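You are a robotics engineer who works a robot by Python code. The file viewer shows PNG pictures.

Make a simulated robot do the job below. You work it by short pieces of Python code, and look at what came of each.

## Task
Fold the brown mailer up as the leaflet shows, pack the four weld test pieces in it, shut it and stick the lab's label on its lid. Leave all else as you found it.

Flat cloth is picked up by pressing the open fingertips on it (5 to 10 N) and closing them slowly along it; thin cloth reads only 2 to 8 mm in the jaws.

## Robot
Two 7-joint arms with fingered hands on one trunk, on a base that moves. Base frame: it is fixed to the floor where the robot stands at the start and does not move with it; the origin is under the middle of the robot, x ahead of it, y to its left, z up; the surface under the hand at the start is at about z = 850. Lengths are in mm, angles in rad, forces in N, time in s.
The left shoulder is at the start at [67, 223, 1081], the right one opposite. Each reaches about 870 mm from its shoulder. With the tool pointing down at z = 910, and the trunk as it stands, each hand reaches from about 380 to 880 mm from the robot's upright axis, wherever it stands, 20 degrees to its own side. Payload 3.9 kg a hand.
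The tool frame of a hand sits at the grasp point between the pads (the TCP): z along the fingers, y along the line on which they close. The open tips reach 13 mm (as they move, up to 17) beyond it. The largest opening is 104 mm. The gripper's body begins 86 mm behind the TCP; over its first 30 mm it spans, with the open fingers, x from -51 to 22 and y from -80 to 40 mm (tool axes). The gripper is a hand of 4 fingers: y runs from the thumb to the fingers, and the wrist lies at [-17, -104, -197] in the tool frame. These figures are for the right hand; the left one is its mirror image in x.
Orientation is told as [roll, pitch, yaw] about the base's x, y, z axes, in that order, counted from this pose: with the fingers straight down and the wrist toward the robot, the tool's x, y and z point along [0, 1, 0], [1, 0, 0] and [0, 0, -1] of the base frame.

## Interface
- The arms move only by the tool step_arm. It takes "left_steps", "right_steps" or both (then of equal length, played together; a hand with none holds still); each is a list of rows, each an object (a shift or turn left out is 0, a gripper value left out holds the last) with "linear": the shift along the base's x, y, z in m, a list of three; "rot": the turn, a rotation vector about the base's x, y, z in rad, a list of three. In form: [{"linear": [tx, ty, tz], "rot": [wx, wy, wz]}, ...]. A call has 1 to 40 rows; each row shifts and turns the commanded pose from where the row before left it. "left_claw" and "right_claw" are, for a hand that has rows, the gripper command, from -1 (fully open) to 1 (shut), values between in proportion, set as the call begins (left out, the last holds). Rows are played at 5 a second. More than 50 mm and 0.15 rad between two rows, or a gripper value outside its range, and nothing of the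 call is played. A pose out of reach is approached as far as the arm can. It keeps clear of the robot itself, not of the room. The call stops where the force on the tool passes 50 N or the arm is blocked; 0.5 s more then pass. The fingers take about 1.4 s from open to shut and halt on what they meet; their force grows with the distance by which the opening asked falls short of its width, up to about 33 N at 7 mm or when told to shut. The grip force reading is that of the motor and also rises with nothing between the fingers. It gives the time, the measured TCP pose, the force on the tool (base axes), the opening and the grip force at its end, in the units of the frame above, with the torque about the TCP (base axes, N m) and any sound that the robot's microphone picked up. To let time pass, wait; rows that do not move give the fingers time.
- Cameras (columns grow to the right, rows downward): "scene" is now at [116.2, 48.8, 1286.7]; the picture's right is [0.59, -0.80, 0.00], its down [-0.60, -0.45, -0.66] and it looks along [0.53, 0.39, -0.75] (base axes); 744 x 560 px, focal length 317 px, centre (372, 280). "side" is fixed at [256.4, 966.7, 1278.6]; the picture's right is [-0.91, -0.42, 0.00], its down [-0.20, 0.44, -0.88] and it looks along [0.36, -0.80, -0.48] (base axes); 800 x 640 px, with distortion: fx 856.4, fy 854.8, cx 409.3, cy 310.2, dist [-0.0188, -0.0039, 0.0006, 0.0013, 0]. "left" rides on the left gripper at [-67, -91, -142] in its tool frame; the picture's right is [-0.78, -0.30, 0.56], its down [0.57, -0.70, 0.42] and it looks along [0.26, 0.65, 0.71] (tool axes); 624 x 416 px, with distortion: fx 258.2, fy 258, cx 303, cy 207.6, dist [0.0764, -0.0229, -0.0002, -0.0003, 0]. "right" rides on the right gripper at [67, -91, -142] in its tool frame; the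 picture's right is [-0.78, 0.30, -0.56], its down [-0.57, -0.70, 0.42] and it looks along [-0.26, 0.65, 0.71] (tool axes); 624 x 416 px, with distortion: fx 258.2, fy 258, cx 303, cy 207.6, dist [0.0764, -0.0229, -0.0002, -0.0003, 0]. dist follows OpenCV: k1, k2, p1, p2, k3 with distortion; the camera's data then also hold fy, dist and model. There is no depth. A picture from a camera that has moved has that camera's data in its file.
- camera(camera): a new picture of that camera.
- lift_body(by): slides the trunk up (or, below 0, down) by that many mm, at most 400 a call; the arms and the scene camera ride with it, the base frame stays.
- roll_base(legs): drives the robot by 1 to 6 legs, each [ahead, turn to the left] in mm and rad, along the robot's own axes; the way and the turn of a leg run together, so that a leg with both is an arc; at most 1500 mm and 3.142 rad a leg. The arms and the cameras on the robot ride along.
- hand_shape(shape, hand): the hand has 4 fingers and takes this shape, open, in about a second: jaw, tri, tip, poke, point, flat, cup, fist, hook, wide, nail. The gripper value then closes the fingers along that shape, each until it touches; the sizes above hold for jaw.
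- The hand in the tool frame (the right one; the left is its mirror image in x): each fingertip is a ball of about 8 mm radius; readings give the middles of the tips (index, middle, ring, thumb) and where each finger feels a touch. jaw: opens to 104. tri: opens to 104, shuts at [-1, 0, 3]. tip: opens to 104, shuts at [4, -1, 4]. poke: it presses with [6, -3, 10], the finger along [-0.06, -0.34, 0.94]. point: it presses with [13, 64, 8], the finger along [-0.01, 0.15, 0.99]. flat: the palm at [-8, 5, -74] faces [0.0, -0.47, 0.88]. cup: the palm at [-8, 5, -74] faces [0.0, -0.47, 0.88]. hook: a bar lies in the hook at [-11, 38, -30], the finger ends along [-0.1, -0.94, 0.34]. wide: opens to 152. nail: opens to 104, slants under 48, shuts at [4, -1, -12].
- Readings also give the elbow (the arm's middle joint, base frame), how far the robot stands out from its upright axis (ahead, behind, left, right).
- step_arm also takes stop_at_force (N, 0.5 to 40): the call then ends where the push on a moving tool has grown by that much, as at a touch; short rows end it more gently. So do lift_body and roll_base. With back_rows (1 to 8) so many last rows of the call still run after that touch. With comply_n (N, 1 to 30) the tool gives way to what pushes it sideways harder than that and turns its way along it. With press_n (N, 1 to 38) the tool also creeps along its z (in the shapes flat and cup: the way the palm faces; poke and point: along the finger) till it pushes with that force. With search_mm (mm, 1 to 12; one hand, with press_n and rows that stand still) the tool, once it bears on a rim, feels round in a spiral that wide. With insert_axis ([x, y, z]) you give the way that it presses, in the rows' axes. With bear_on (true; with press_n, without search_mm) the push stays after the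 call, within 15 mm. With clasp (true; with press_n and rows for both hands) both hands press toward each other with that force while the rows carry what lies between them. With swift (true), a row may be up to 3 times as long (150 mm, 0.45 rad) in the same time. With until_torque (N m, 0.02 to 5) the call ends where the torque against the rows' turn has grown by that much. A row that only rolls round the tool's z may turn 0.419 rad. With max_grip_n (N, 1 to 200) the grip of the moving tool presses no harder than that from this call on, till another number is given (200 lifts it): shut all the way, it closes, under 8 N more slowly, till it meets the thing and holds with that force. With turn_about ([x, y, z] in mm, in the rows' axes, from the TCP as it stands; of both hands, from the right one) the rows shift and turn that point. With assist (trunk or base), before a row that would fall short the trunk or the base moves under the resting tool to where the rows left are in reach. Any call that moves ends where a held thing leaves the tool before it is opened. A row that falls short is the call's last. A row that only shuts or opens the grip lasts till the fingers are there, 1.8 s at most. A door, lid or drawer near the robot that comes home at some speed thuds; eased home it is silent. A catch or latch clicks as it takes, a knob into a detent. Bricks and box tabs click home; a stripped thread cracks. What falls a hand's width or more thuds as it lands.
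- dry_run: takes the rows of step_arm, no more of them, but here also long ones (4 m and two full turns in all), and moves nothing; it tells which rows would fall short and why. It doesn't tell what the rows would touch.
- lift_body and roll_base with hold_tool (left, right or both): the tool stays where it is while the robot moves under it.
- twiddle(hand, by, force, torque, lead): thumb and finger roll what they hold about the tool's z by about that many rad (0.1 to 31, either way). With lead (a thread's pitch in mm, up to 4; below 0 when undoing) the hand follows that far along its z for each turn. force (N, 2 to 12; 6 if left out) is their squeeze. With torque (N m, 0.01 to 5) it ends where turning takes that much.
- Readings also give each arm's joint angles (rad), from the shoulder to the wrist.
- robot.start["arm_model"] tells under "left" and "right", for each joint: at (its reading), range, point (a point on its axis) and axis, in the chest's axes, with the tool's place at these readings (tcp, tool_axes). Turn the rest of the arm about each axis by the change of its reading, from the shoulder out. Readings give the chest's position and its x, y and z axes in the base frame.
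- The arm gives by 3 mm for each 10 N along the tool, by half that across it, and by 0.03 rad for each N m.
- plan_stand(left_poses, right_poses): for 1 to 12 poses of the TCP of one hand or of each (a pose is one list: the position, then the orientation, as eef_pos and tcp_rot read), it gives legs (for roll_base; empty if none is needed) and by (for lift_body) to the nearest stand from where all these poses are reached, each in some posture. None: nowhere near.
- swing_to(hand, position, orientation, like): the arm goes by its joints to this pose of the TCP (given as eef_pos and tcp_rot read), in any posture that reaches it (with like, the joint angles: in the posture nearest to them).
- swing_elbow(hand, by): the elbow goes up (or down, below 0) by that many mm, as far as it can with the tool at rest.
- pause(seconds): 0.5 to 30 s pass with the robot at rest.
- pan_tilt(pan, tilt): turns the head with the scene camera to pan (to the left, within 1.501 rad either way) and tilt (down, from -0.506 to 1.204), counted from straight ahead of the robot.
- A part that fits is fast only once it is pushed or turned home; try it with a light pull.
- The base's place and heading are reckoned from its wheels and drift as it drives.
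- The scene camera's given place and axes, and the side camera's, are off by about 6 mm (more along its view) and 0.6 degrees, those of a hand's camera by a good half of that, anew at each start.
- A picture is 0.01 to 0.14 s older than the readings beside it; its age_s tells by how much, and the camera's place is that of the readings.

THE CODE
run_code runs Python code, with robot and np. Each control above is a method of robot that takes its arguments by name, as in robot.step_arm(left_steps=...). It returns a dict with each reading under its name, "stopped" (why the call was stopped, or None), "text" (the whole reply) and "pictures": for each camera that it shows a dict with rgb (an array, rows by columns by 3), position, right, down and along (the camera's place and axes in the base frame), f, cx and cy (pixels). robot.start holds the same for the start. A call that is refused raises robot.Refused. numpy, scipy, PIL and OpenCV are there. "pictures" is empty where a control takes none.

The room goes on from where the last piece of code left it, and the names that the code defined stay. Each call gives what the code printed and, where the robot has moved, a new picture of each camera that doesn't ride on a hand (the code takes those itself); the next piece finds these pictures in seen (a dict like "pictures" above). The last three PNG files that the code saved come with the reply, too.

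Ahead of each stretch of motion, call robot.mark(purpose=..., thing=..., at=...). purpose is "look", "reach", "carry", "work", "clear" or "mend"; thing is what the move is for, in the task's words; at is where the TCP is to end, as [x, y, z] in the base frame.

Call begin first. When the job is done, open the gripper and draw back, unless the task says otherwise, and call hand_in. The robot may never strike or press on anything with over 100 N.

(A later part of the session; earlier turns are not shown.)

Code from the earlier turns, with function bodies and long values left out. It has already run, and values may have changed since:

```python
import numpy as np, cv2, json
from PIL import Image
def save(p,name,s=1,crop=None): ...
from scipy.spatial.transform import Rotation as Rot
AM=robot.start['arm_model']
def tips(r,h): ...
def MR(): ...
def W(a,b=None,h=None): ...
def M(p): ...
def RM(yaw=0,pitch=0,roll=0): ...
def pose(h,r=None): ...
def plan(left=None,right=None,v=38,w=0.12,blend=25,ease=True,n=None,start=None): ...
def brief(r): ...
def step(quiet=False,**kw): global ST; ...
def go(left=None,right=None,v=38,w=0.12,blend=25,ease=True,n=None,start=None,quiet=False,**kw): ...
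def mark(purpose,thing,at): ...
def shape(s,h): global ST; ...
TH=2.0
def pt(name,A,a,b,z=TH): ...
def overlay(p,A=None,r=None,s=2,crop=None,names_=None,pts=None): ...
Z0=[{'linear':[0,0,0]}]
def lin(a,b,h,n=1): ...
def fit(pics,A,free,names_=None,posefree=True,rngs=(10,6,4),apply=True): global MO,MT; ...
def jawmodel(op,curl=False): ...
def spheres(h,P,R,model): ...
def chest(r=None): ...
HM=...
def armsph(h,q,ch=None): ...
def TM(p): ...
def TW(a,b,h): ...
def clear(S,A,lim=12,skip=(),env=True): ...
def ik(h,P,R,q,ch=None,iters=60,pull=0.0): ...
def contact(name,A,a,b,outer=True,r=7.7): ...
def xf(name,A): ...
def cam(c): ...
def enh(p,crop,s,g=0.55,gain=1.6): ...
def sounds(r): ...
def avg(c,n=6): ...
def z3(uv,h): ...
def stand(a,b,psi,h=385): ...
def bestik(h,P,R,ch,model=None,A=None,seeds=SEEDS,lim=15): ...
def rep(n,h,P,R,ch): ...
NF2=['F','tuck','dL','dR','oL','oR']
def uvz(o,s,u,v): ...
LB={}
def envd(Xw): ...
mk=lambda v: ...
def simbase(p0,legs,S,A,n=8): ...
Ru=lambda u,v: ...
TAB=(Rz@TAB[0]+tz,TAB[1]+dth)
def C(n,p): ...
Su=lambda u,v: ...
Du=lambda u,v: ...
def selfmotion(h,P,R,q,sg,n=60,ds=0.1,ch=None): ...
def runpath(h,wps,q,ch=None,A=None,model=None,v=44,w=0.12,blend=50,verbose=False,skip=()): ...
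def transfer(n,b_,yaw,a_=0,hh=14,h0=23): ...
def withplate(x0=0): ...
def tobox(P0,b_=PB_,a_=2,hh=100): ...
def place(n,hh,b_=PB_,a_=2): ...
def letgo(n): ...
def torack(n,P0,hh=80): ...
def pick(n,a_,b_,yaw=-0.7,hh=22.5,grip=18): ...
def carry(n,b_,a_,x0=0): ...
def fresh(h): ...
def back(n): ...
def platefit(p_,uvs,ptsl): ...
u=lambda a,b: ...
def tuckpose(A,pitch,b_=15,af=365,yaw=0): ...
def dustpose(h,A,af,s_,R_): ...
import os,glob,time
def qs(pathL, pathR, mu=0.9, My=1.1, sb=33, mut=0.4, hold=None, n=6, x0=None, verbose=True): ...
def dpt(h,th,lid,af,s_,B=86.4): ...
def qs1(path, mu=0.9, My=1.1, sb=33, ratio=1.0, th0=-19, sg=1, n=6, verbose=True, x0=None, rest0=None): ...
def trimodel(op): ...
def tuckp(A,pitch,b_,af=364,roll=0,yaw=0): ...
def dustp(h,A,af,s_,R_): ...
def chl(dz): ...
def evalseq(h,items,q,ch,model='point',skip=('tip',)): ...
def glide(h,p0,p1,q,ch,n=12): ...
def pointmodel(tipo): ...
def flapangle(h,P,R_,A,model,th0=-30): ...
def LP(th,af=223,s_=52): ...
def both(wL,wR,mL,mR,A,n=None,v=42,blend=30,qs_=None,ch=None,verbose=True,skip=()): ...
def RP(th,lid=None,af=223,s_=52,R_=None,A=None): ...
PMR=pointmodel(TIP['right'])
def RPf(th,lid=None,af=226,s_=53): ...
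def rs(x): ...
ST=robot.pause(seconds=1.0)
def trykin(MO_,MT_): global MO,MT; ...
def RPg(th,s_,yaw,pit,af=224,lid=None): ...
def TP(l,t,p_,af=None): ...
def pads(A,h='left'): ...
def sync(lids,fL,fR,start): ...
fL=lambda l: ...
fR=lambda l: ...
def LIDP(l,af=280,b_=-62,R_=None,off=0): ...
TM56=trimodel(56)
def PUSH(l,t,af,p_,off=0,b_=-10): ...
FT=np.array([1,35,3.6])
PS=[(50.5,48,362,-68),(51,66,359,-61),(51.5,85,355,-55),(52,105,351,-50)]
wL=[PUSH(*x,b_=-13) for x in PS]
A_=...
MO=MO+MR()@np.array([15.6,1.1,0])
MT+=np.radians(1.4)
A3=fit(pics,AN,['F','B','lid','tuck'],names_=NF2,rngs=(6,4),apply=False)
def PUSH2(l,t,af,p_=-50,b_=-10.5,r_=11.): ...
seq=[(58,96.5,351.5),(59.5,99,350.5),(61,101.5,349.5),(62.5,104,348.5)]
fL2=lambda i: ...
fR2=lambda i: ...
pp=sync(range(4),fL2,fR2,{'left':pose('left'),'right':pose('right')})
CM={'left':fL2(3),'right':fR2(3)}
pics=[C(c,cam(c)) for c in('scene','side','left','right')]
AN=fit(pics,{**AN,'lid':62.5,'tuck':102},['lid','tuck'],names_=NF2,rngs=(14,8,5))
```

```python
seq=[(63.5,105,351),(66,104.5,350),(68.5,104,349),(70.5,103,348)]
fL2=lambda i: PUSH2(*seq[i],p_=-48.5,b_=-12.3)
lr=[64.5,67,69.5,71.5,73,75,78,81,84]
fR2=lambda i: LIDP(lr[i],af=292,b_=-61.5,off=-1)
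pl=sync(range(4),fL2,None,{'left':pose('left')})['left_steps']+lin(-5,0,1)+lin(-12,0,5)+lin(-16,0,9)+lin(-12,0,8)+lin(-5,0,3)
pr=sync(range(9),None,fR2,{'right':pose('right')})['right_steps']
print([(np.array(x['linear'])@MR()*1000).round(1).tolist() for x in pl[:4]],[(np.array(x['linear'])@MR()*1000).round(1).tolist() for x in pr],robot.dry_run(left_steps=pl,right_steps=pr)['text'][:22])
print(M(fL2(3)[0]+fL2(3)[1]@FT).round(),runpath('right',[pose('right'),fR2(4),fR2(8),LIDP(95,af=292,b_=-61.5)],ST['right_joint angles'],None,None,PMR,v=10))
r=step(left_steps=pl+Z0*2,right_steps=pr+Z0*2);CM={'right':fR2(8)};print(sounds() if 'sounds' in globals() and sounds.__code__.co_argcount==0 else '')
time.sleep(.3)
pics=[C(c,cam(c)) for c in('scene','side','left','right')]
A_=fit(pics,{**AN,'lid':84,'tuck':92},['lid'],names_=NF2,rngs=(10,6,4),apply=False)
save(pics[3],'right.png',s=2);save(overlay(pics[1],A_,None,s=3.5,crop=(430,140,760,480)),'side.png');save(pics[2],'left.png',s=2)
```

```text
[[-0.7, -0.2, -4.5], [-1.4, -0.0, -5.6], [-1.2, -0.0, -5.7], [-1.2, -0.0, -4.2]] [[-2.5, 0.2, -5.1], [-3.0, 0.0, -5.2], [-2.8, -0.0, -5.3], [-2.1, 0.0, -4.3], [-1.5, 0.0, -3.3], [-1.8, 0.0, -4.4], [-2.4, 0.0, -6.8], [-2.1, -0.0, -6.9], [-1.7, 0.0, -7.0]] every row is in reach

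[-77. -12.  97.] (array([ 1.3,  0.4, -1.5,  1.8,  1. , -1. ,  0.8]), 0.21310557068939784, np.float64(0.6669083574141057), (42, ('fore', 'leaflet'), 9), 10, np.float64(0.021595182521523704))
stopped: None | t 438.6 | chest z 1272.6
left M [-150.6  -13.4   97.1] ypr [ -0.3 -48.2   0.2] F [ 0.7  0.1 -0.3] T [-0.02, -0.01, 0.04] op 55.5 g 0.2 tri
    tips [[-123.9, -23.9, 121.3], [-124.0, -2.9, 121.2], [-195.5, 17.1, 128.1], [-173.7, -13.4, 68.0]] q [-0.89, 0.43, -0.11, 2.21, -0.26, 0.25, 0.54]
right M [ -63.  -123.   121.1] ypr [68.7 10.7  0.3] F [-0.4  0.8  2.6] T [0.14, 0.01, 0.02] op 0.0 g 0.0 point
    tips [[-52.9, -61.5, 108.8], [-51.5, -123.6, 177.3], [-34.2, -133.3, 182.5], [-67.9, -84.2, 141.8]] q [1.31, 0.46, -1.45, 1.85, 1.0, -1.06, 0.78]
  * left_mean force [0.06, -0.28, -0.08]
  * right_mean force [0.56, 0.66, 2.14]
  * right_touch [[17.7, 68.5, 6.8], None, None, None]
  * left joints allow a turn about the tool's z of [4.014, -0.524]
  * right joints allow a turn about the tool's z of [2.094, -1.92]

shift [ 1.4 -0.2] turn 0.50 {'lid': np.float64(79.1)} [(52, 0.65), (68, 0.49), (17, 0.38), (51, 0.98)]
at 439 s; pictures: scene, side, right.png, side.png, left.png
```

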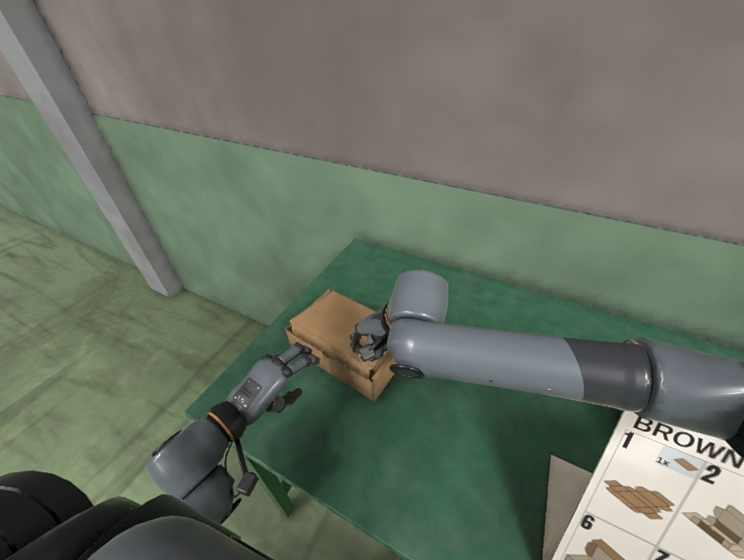

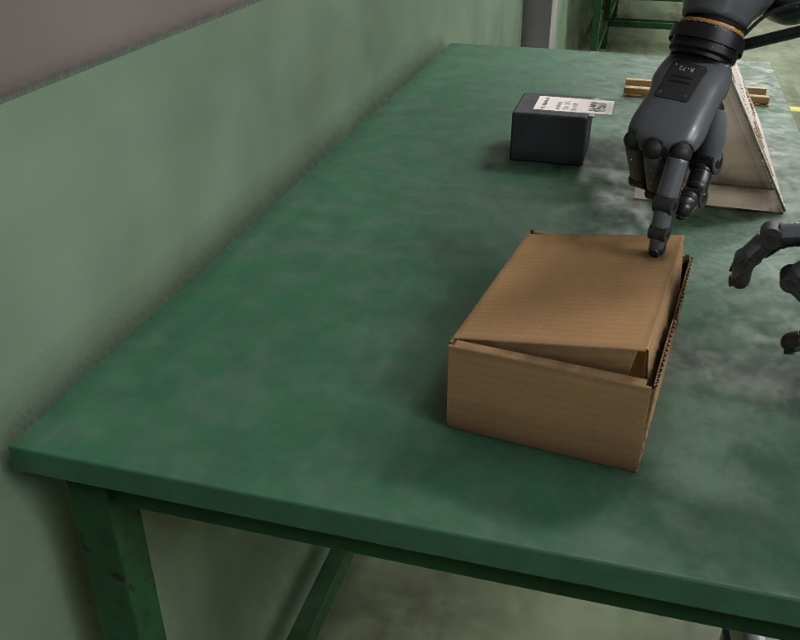

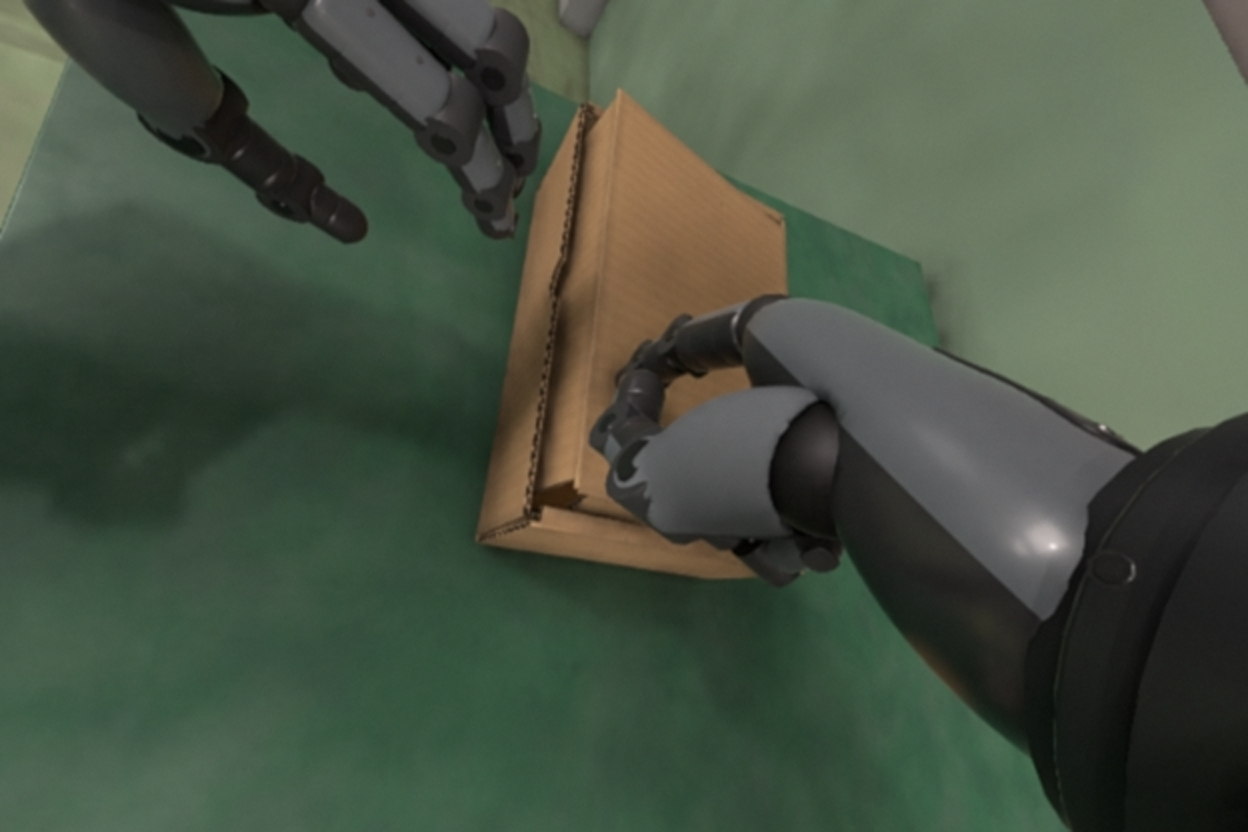

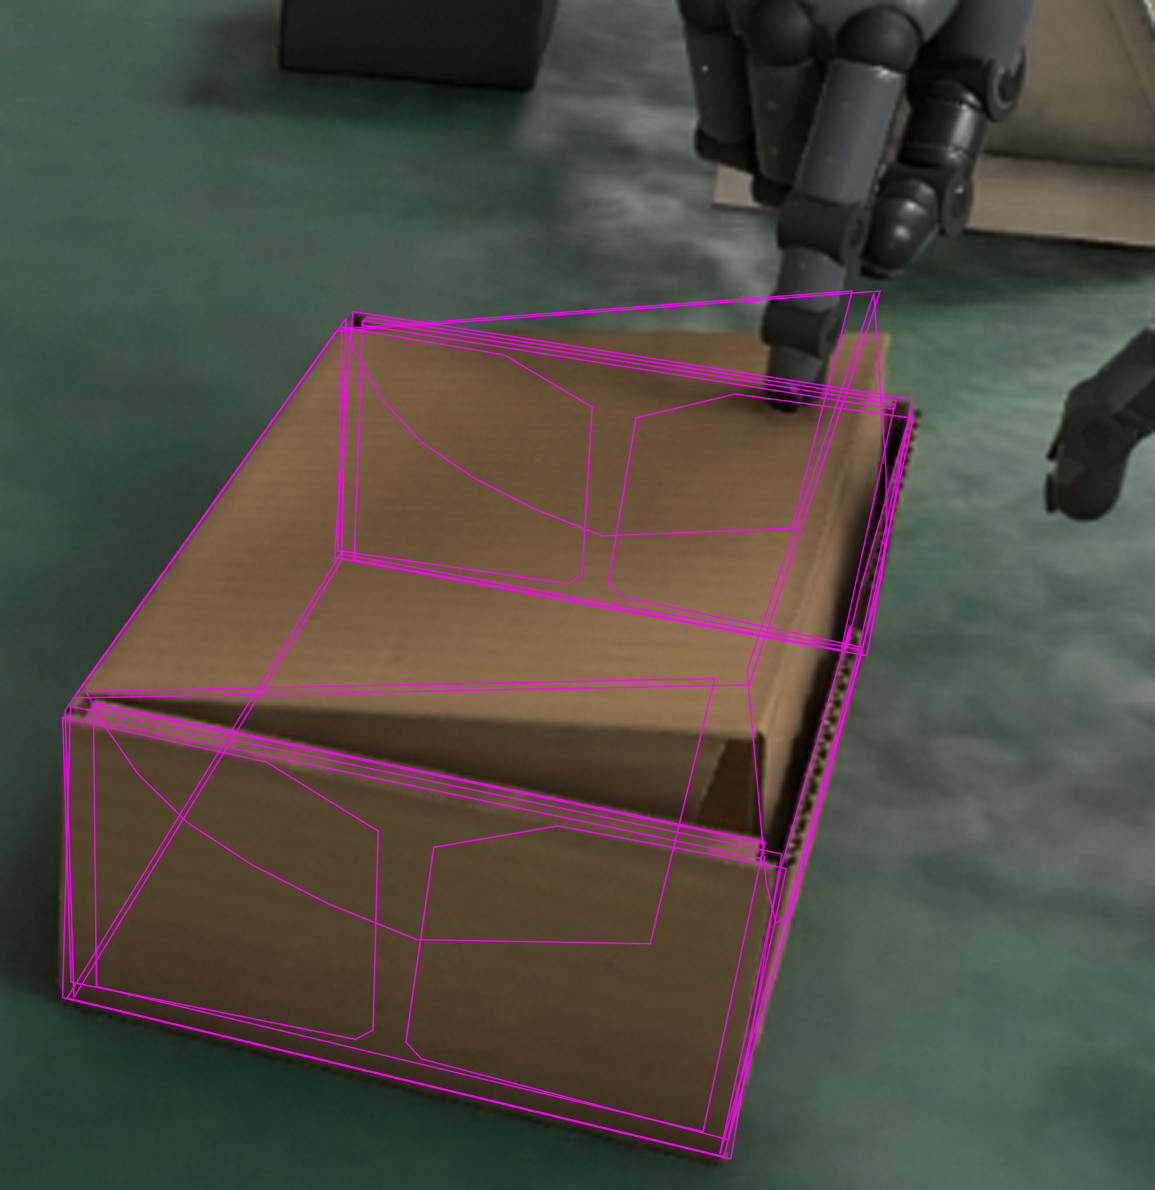

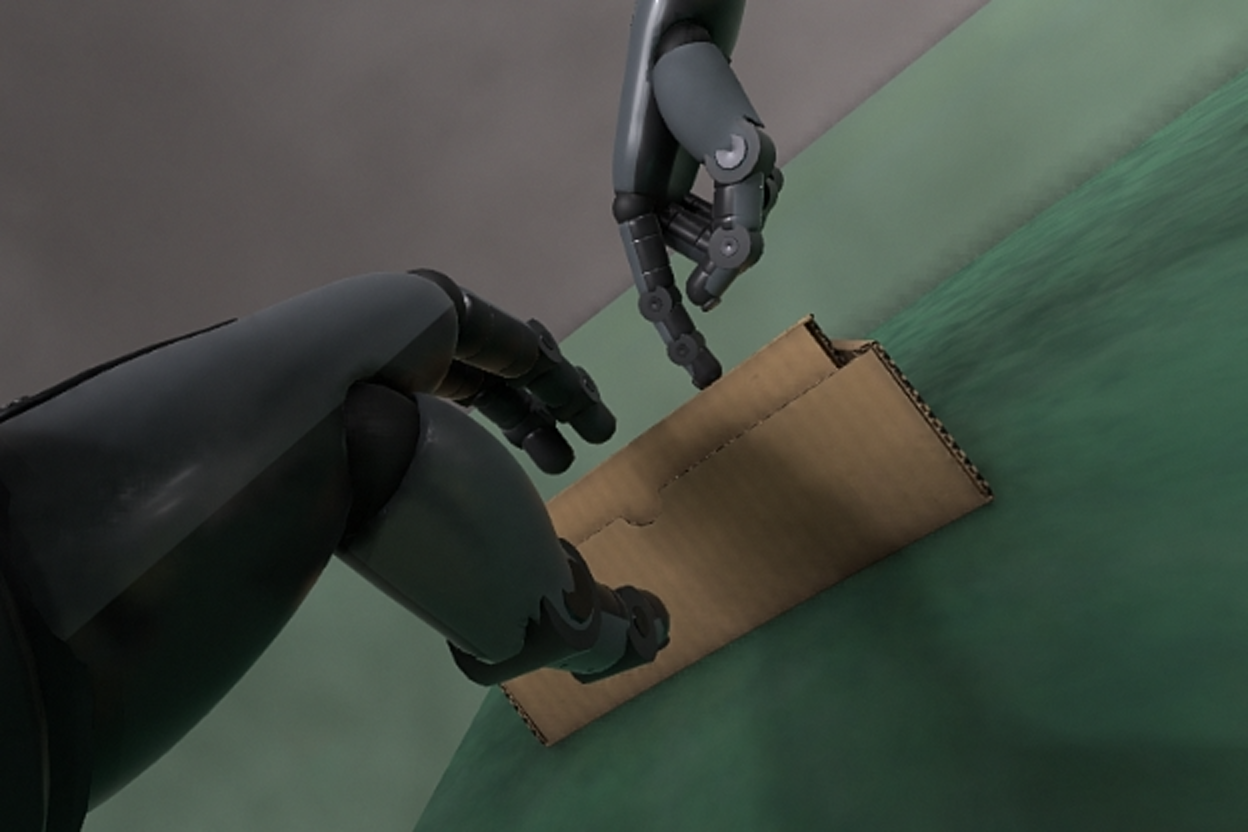

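```python
AN={**AN,'lid':84,'tuck':92}
r=step(right_steps=lin(-.9,0,-5,3)+lin(-.2,0,-3.5,3)+Z0*2,stop_at_force=9)
print(r['text'][-400:])
time.sleep(.3)
pics=[C(c,cam(c)) for c in('scene','side','left','right')]
save(pics[3],'right.png',s=2);save(pics[1],'side.png',s=3.5,crop=(430,140,760,480));save(pics[2],'left.png',s=2)
```

```text
stopped: None | t 440.7 | chest z 1272.6
left M [-151.   -11.9   97.7] ypr [ -0.4 -48.2   0.2] F [-0.1  0.2  0.2] T [0.03, 0.0, -0.02] op 55.5 g 0.0 tri
    tips [[-124.4, -22.5, 121.9], [-124.3, -1.5, 121.8], [-195.9, 18.6, 128.7], [-174.1, -12.0, 68.6]] q [-0.89, 0.43, -0.11, 2.21, -0.26, 0.25, 0.54]
right M [ -65.5 -123.4   95.9] ypr [68.7 10.5  0.2] F [-0.1  0.4  2.5] T [0.17, -0.05, -0.01] op 0.0 g 0.0 point
    tips [[-55.3, -61.9, 83.7], [-54.1, -124.2, 152.1], [-36.7, -133.8, 157.3], [-70.4, -84.7, 116.6]] q [1.28, 0.44, -1.49, 1.82, 0.94, -1.03, 0.8]
  * left_mean force [-0.16, -0.12, 0.04]
  * right_mean force [0.13, -0.59, 2.83]
  * right_touch [[8.7, 67.9, 6.1], None, None, None]
  * right joints allow a turn about the tool's z of [2.094, -1.745]
 0.796]
right_elbow: [363.3, -224.6, 1208.8]
right joints allow a turn about the tool's z of: [2.094, -1.745]
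trunk travel left (down, up): [-725.0, 215.0]
robot x, y, heading: [-59.9, -79.5, 0.273]
stands out: [515.0, 239.0, 399.0, 312.0]
chest position: [-59.4, -82.0, 1272.6]
chest axes: [[0.9616, 0.2745, 0.0003], [-0.2745, 0.9616, 0.0003], [-0.0002, -0.0003, 1.0]]
head pan, tilt: [0.379, 0.723]
at 441 s; pictures: scene, side, right.png, side.png, left.png
```

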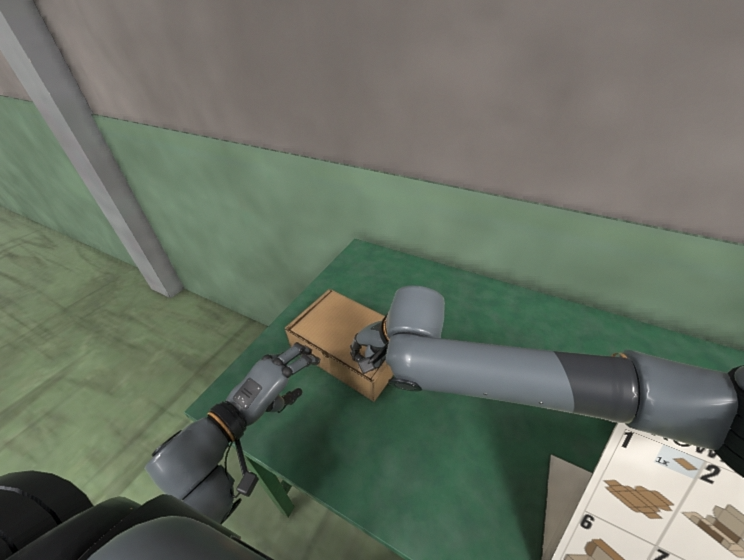

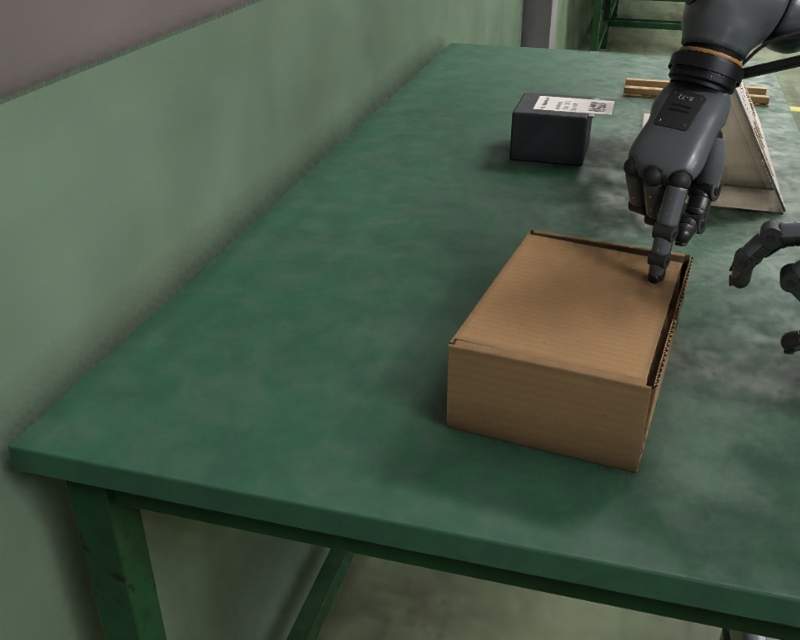

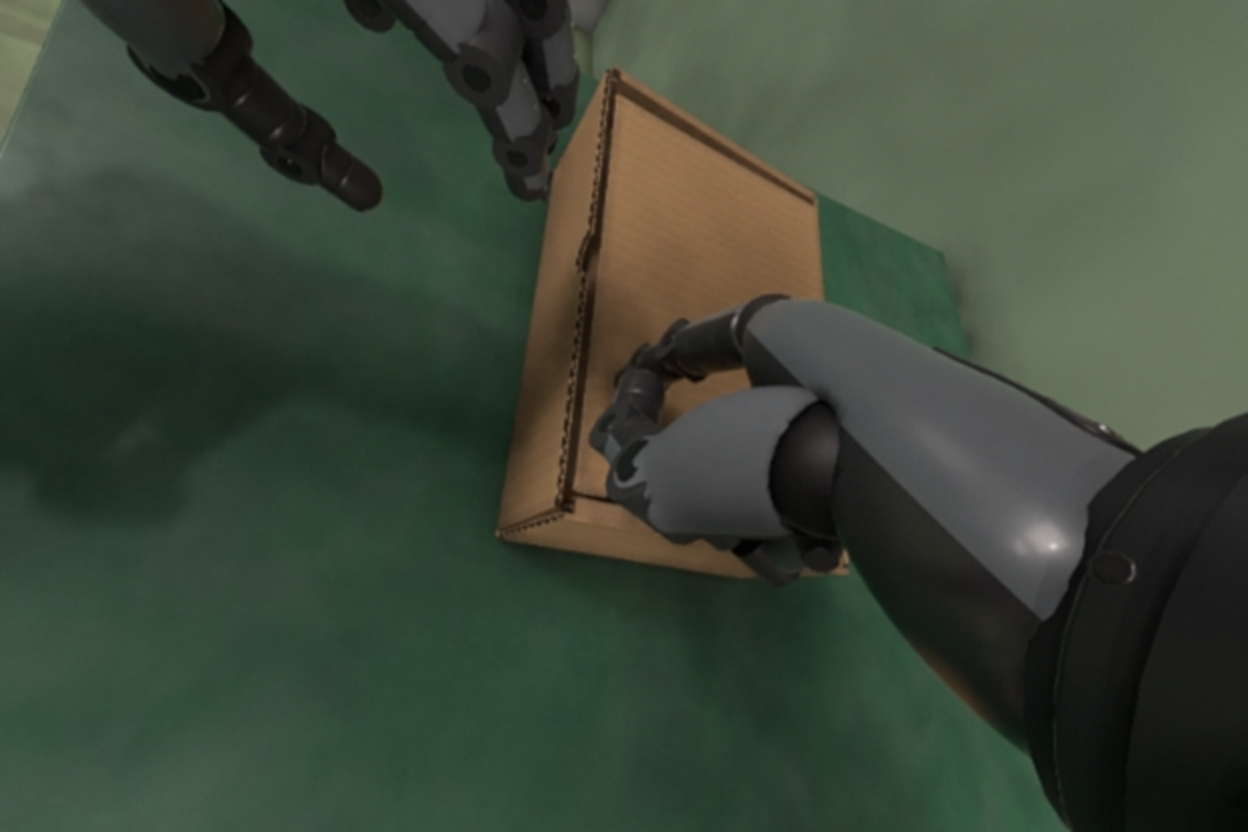

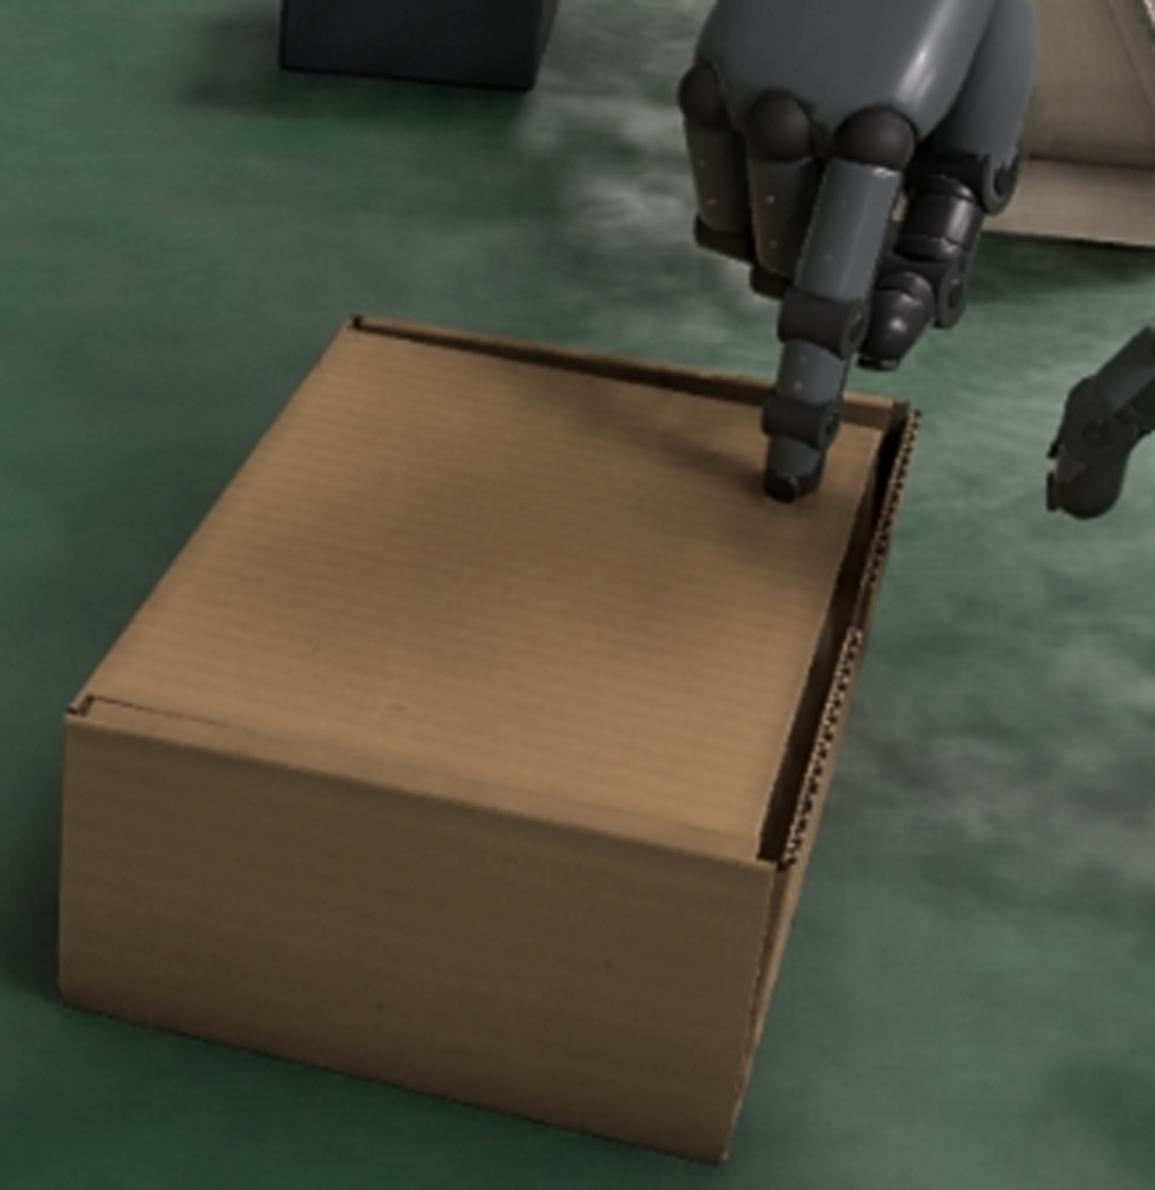

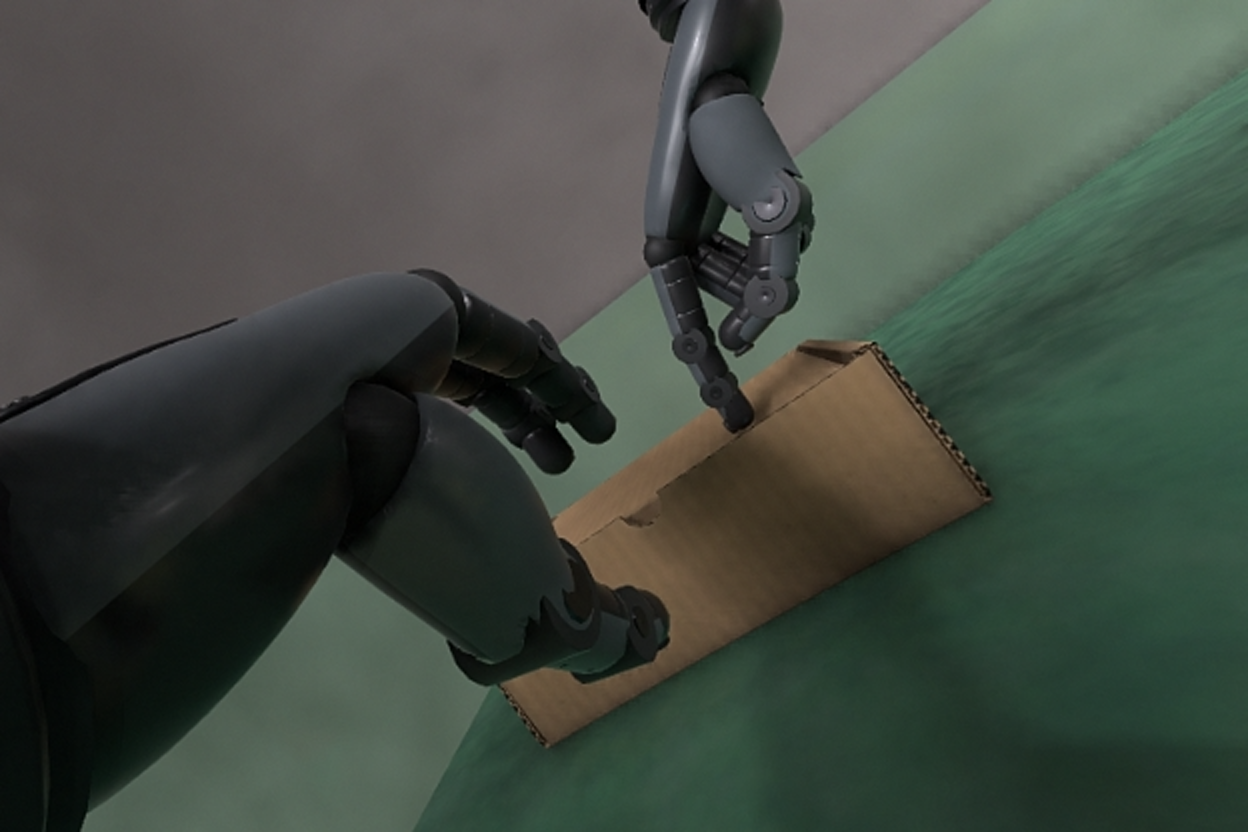

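```python
sd_=avg('side',8);save(enh(sd_,(495,70,665,180),8,g=.7,gain=1.3),'a.png')
print(np.round([TM(x) for x in LB],1) if isinstance(LB,(list,np.ndarray)) else LB)
for n in['l_a','l_b','pd','SIDE_LAB','pn','pl','pa','pc']:
    p=globals()[n];print(n,p['rgb'].shape,TM(p['position']).round())
save(np.array(Image.open('lab.png')),'b.png')
```

```text
{'BL': array([  66.4, -552.7,   76.4]), 'BR': array([  65. , -630.5,   76.4]), 'FL': array([ -49. , -551.1,   74.9]), 'lipL': array([ -24.7, -539.9,   75.3]), 'dispFLtop': array([ -14.3, -532. ,   73.7]), 'dispBLtop': array([  91.5, -534.1,   73.7]), 'dispFLbot': array([ -14.5, -534.3,    0.9]), 'dispBRtop': array([  91.2, -651.6,   73.4]), 'FR': array([ -50.1, -629.1,   74.9])}
l_a (416, 624, 3) [-118.  286.  130.]
l_b (416, 624, 3) [-119.  284.  132.]
pd (640, 800, 3) [-59. 698. 427.]
SIDE_LAB (640, 800, 3) [-59. 698. 427.]
pn (416, 624, 3) [-118.  286.  130.]
Traceback (most recent call last):
  File "code255", line 4, in <module>
    p=globals()[n];print(n,p['rgb'].shape,TM(p['position']).round())
                           ~^^^^^^^
TypeError: list indices must be integers or slices, not str
at 441 s; pictures: a.png
```

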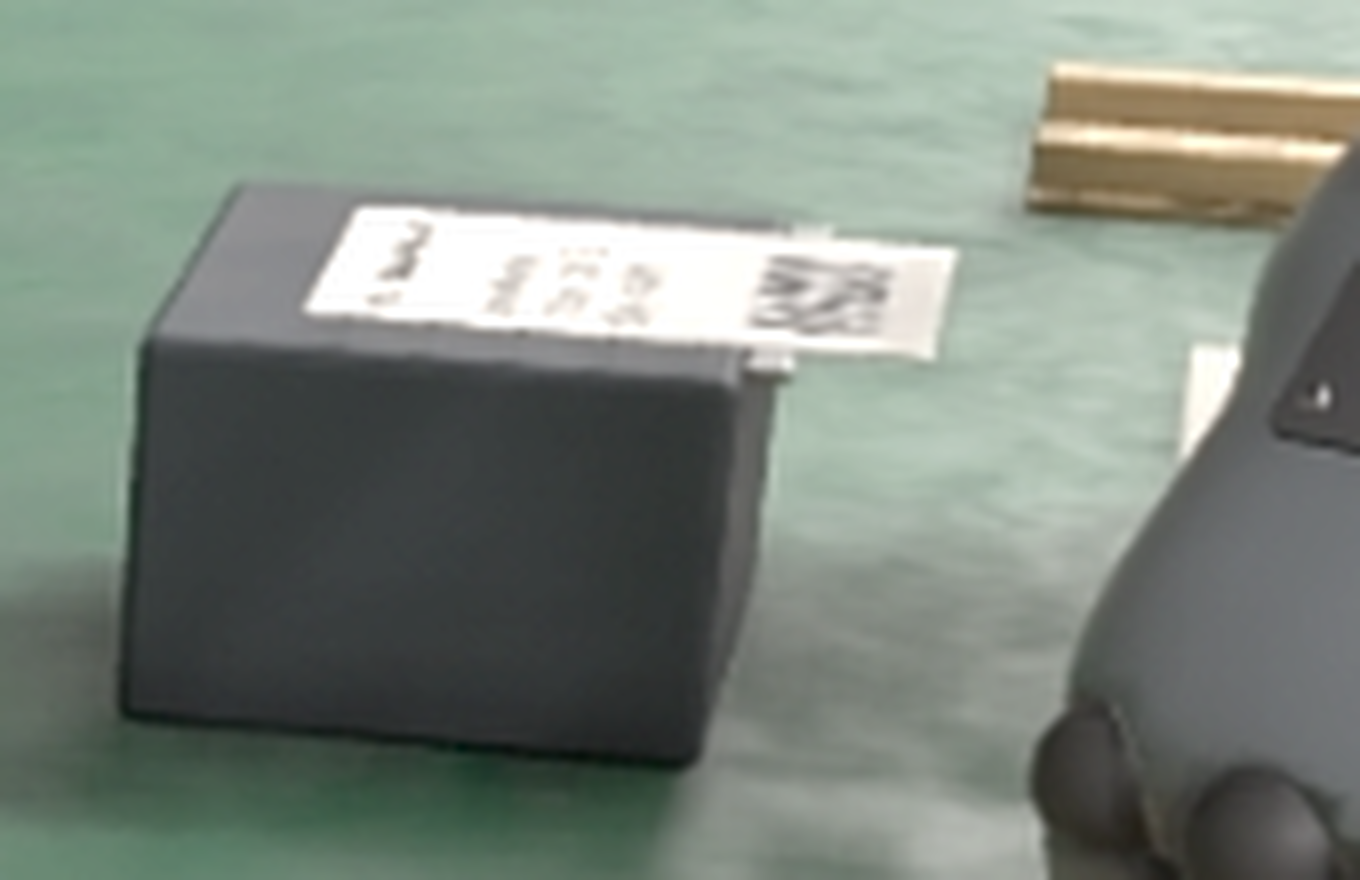

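```python
AN={**AN,'lid':94,'tuck':87,'dR':89}
ch=chest();RTAB=Rot.from_euler('z',TAB[1]).as_matrix()
def RUP(yaw=-90,down=0,roll=0,fr=None):
    # palm up, tool z level along heading 'yaw'; down tilts the fingers down; roll about tool z
    z=np.array([1.,0,0]);y=np.array([0,0,-1.]);B_=np.c_[np.cross(y,z),y,z]
    return (RTAB if fr is None else fr)@Rot.from_euler('z',np.radians(yaw)).as_matrix()@Rot.from_euler('y',np.radians(down)).as_matrix()@B_@Rot.from_euler('z',np.radians(roll)).as_matrix()
def tipmodel(op):
    d=jawmodel(op);d['ring']=HM['point']['ring'];d['middle']=HM['point']['middle'];return d
rng_=np.random.default_rng(0);rg=np.array(AM['left']['range'])
def allik(h,P,R_,ch,A,n=40):
    rg=np.array(AM[h]['range']);o=[]
    for i in range(n):
        q,e=ik(h,P,R_,rg[:,0]+(rg[:,1]-rg[:,0])*(.15+.7*rng_.random(7)),ch=ch,iters=100)
        if e<2:
            mg=np.minimum(q-rg[:,0],rg[:,1]-q).min();cl=clear(armsph(h,q,ch),A,99);o.append((round(float(mg),2),q.round(2).tolist(),cl[:1],TM(armsph(h,q,ch)['upper'][-1,:3]).round().tolist()))
    return sorted(o,key=lambda x:-x[0])
for yw in(-90,-100):
    PK=(TW(-39,-567,76),RUP(yw));print(yw,clear(spheres('left',*PK,tipmodel(30)),None,45))
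    for o in allik('left',*PK,ch,AN)[:6]: print('  ',o)
PP=(W(-36,5,138),RUP(-90,fr=MR()));print(clear(spheres('left',*PP,tipmodel(2)),AN,25))
for o in allik('left',*PP,ch,AN)[:6]: print('  ',o)
```

```text
-90 [('index', 'disp', 5), ('middle', 'disp', 17), ('palm', 'leaflet', 19), ('thumb', 'disp', 19), ('ring', 'leaflet', 20), ('wrist', 'leaflet', 25), ('index', 'table', 30), ('palm', 'table', 33), ('middle', 'table', 34), ('ring', 'disp', 35), ('ring', 'table', 36), ('palm', 'disp', 37), ('middle', 'leaflet', 38)]
   (0.39, [1.36, -0.02, -1.99, 0.85, 0.11, 0.42, -1.79], [('fore', 'leaflet', 52)], [-232.0, -115.0, 339.0])
   (0.39, [1.04, -0.01, -1.23, 1.06, 1.56, -0.63, 2.4], [('fore', 'leaflet', 1)], [-259.0, -99.0, 278.0])
   (0.38, [1.2, -0.02, -1.7, 0.72, -0.46, 0.52, -1.53], [('fore', 'leaflet', 60)], [-246.0, -110.0, 305.0])
   (0.37, [1.45, -0.03, -2.11, 0.92, 0.45, 0.39, -1.99], [('fore', 'leaflet', 46)], [-228.0, -124.0, 360.0])
   (0.34, [1.07, -0.06, -1.38, 0.65, -0.94, 0.63, -1.39], [('fore', 'leaflet', 64)], [-262.0, -114.0, 280.0])
   (0.34, [0.94, -0.06, -1.1, 1.05, 1.4, -0.72, 2.38], [('fore', 'leaflet', 1)], [-275.0, -105.0, 257.0])
-100 [('index', 'disp', -2), ('middle', 'disp', 12), ('thumb', 'disp', 17), ('ring', 'leaflet', 27), ('index', 'table', 30), ('ring', 'disp', 30), ('palm', 'disp', 32), ('palm', 'table', 33), ('middle', 'table', 34), ('palm', 'leaflet', 35), ('ring', 'table', 36), ('middle', 'leaflet', 44)]
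   (0.28, [1.16, -0.12, -1.2, 0.75, 1.92, -0.81, 1.96], [('fore', 'leaflet', 39)], [-253.0, -137.0, 307.0])
   (0.28, [1.18, -0.12, -1.22, 0.75, 1.96, -0.8, 1.95], [('fore', 'leaflet', 39)], [-252.0, -137.0, 309.0])
   (0.27, [1.32, -0.13, -1.47, 0.68, 2.36, -0.74, 1.83], [('fore', 'leaflet', 43)], [-244.0, -149.0, 338.0])
   (0.25, [1.08, -0.16, -1.04, 0.77, 1.7, -0.88, 1.99], [('fore', 'leaflet', 36)], [-264.0, -139.0, 289.0])
   (0.24, [1.36, -0.16, -2.16, 0.53, 0.25, 0.75, -1.88], [('fore', 'leaflet', 75)], [-249.0, -151.0, 328.0])
   (0.23, [1.28, -0.17, -1.99, 0.45, -0.01, 0.78, -1.8], [('fore', 'leaflet', 78)], [-256.0, -151.0, 313.0])
[('palm', 'lid', 17), ('middle', 'lid', 18), ('index', 'lid', 20), ('ring', 'F', 21), ('ring', 'lid', 21), ('palm', 'tuck', 21), ('ring', 'tuck', 21), ('palm', 'F', 22), ('palm', 'sL', 25), ('palm', 'iL', 25)]
   (0.61, [0.76, 1.31, -1.28, 1.18, -0.55, 1.4, -2.15], [], [-394.0, 222.0, 379.0])
   (0.61, [0.76, 1.31, -1.29, 1.18, -0.55, 1.4, -2.15], [], [-393.0, 222.0, 379.0])
   (0.59, [0.73, 1.3, -1.23, 1.17, -0.58, 1.41, -2.13], [], [-396.0, 222.0, 374.0])
   (0.59, [0.73, 1.3, -1.23, 1.17, -0.58, 1.41, -2.13], [], [-395.0, 222.0, 374.0])
   (0.57, [0.68, 1.28, -1.13, 1.16, -0.64, 1.44, -2.11], [], [-399.0, 221.0, 365.0])
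   (0.53, [0.59, 1.23, -0.97, 1.14, -0.74, 1.48, -2.06], [], [-404.0, 219.0, 348.0])
at 441 s; pictures: none, as the robot has not moved
```

```python
mark('clear','lid of the mailer',pose('right')[0]+[0,0,50])
r=step(right_steps=lin(0,0,4)+lin(0,0,9)+lin(0,0,15)+lin(0,0,15)+lin(0,0,7))
print(clear(spheres('left',*pose('left'),jawmodel(104)),AN,30))
mark('reach',"the lab's label",TW(-42,-571,76))
shape('tip','left');brief(ST);print(ST['left_fingertips'])
pics=[C(c,cam(c)) for c in('scene','side','left','right')]
save(pics[3],'right.png',s=2);save(pics[1],'side.png',s=3.5,crop=(430,140,760,480));save(pics[2],'left.png',s=2)
```

```text
stopped: None | t 442.1 | chest z 1274.5
left M [-150.9  -11.4   97.6] ypr [ -0.3 -48.2   0.2] F [0.2 0.2 0. ] T [0.01, 0.02, -0.03] op 55.5 g 0.1 tri
    tips [[-124.2, -22.0, 121.8], [-124.2, -1.0, 121.7], [-195.8, 19.0, 128.6], [-174.0, -11.5, 68.5]] q [-0.89, 0.43, -0.11, 2.2, -0.26, 0.25, 0.54]
right M [ -65.2 -124.7  145.1] ypr [68.7 10.8  0.2] F [-1.1 -0.   0.4] T [0.0, 0.04, 0.02] op 0.0 g 0.1 point
    tips [[-54.5, -61.9, 132.9], [-53.8, -125.3, 201.3], [-36.4, -134.9, 206.5], [-70.2, -85.9, 165.7]] q [1.35, 0.47, -1.42, 1.88, 1.04, -1.1, 0.79]
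  * right joints allow a turn about the tool's z of [2.094, -1.92]
[]
stopped: None | t 443.0 | chest z 1274.5
left M [-150.8  -11.5   97.5] ypr [ -0.4 -48.2   0.2] F [-0.4 -0.4  0.3] T [0.0, -0.01, 0.02] op 99.3 g 0.0 tip
    tips [[-109.7, -23.8, 138.6], [-184.1, 0.4, 123.5], [-195.6, 19.1, 128.5], [-190.4, -11.4, 52.6]] q [-0.89, 0.43, -0.11, 2.2, -0.26, 0.25, 0.54]
right M [ -65.1 -124.6  144.7] ypr [68.7 10.8  0.2] F [-0.2  0.1 -0.3] T [-0.02, 0.0, 0.01] op 0.0 g 0.0 point
    tips [[-54.4, -61.8, 132.4], [-53.7, -125.1, 200.9], [-36.3, -134.8, 206.1], [-70.0, -85.8, 165.2]] q [1.35, 0.47, -1.42, 1.88, 1.04, -1.1, 0.79]
[[-12.0, 58.1, 3.3], [11.8, -2.9, -42.2], [30.4, -7.0, -54.1], [-0.3, -59.9, 0.5]]
at 443 s; pictures: scene, side, right.png, side.png, left.png
```

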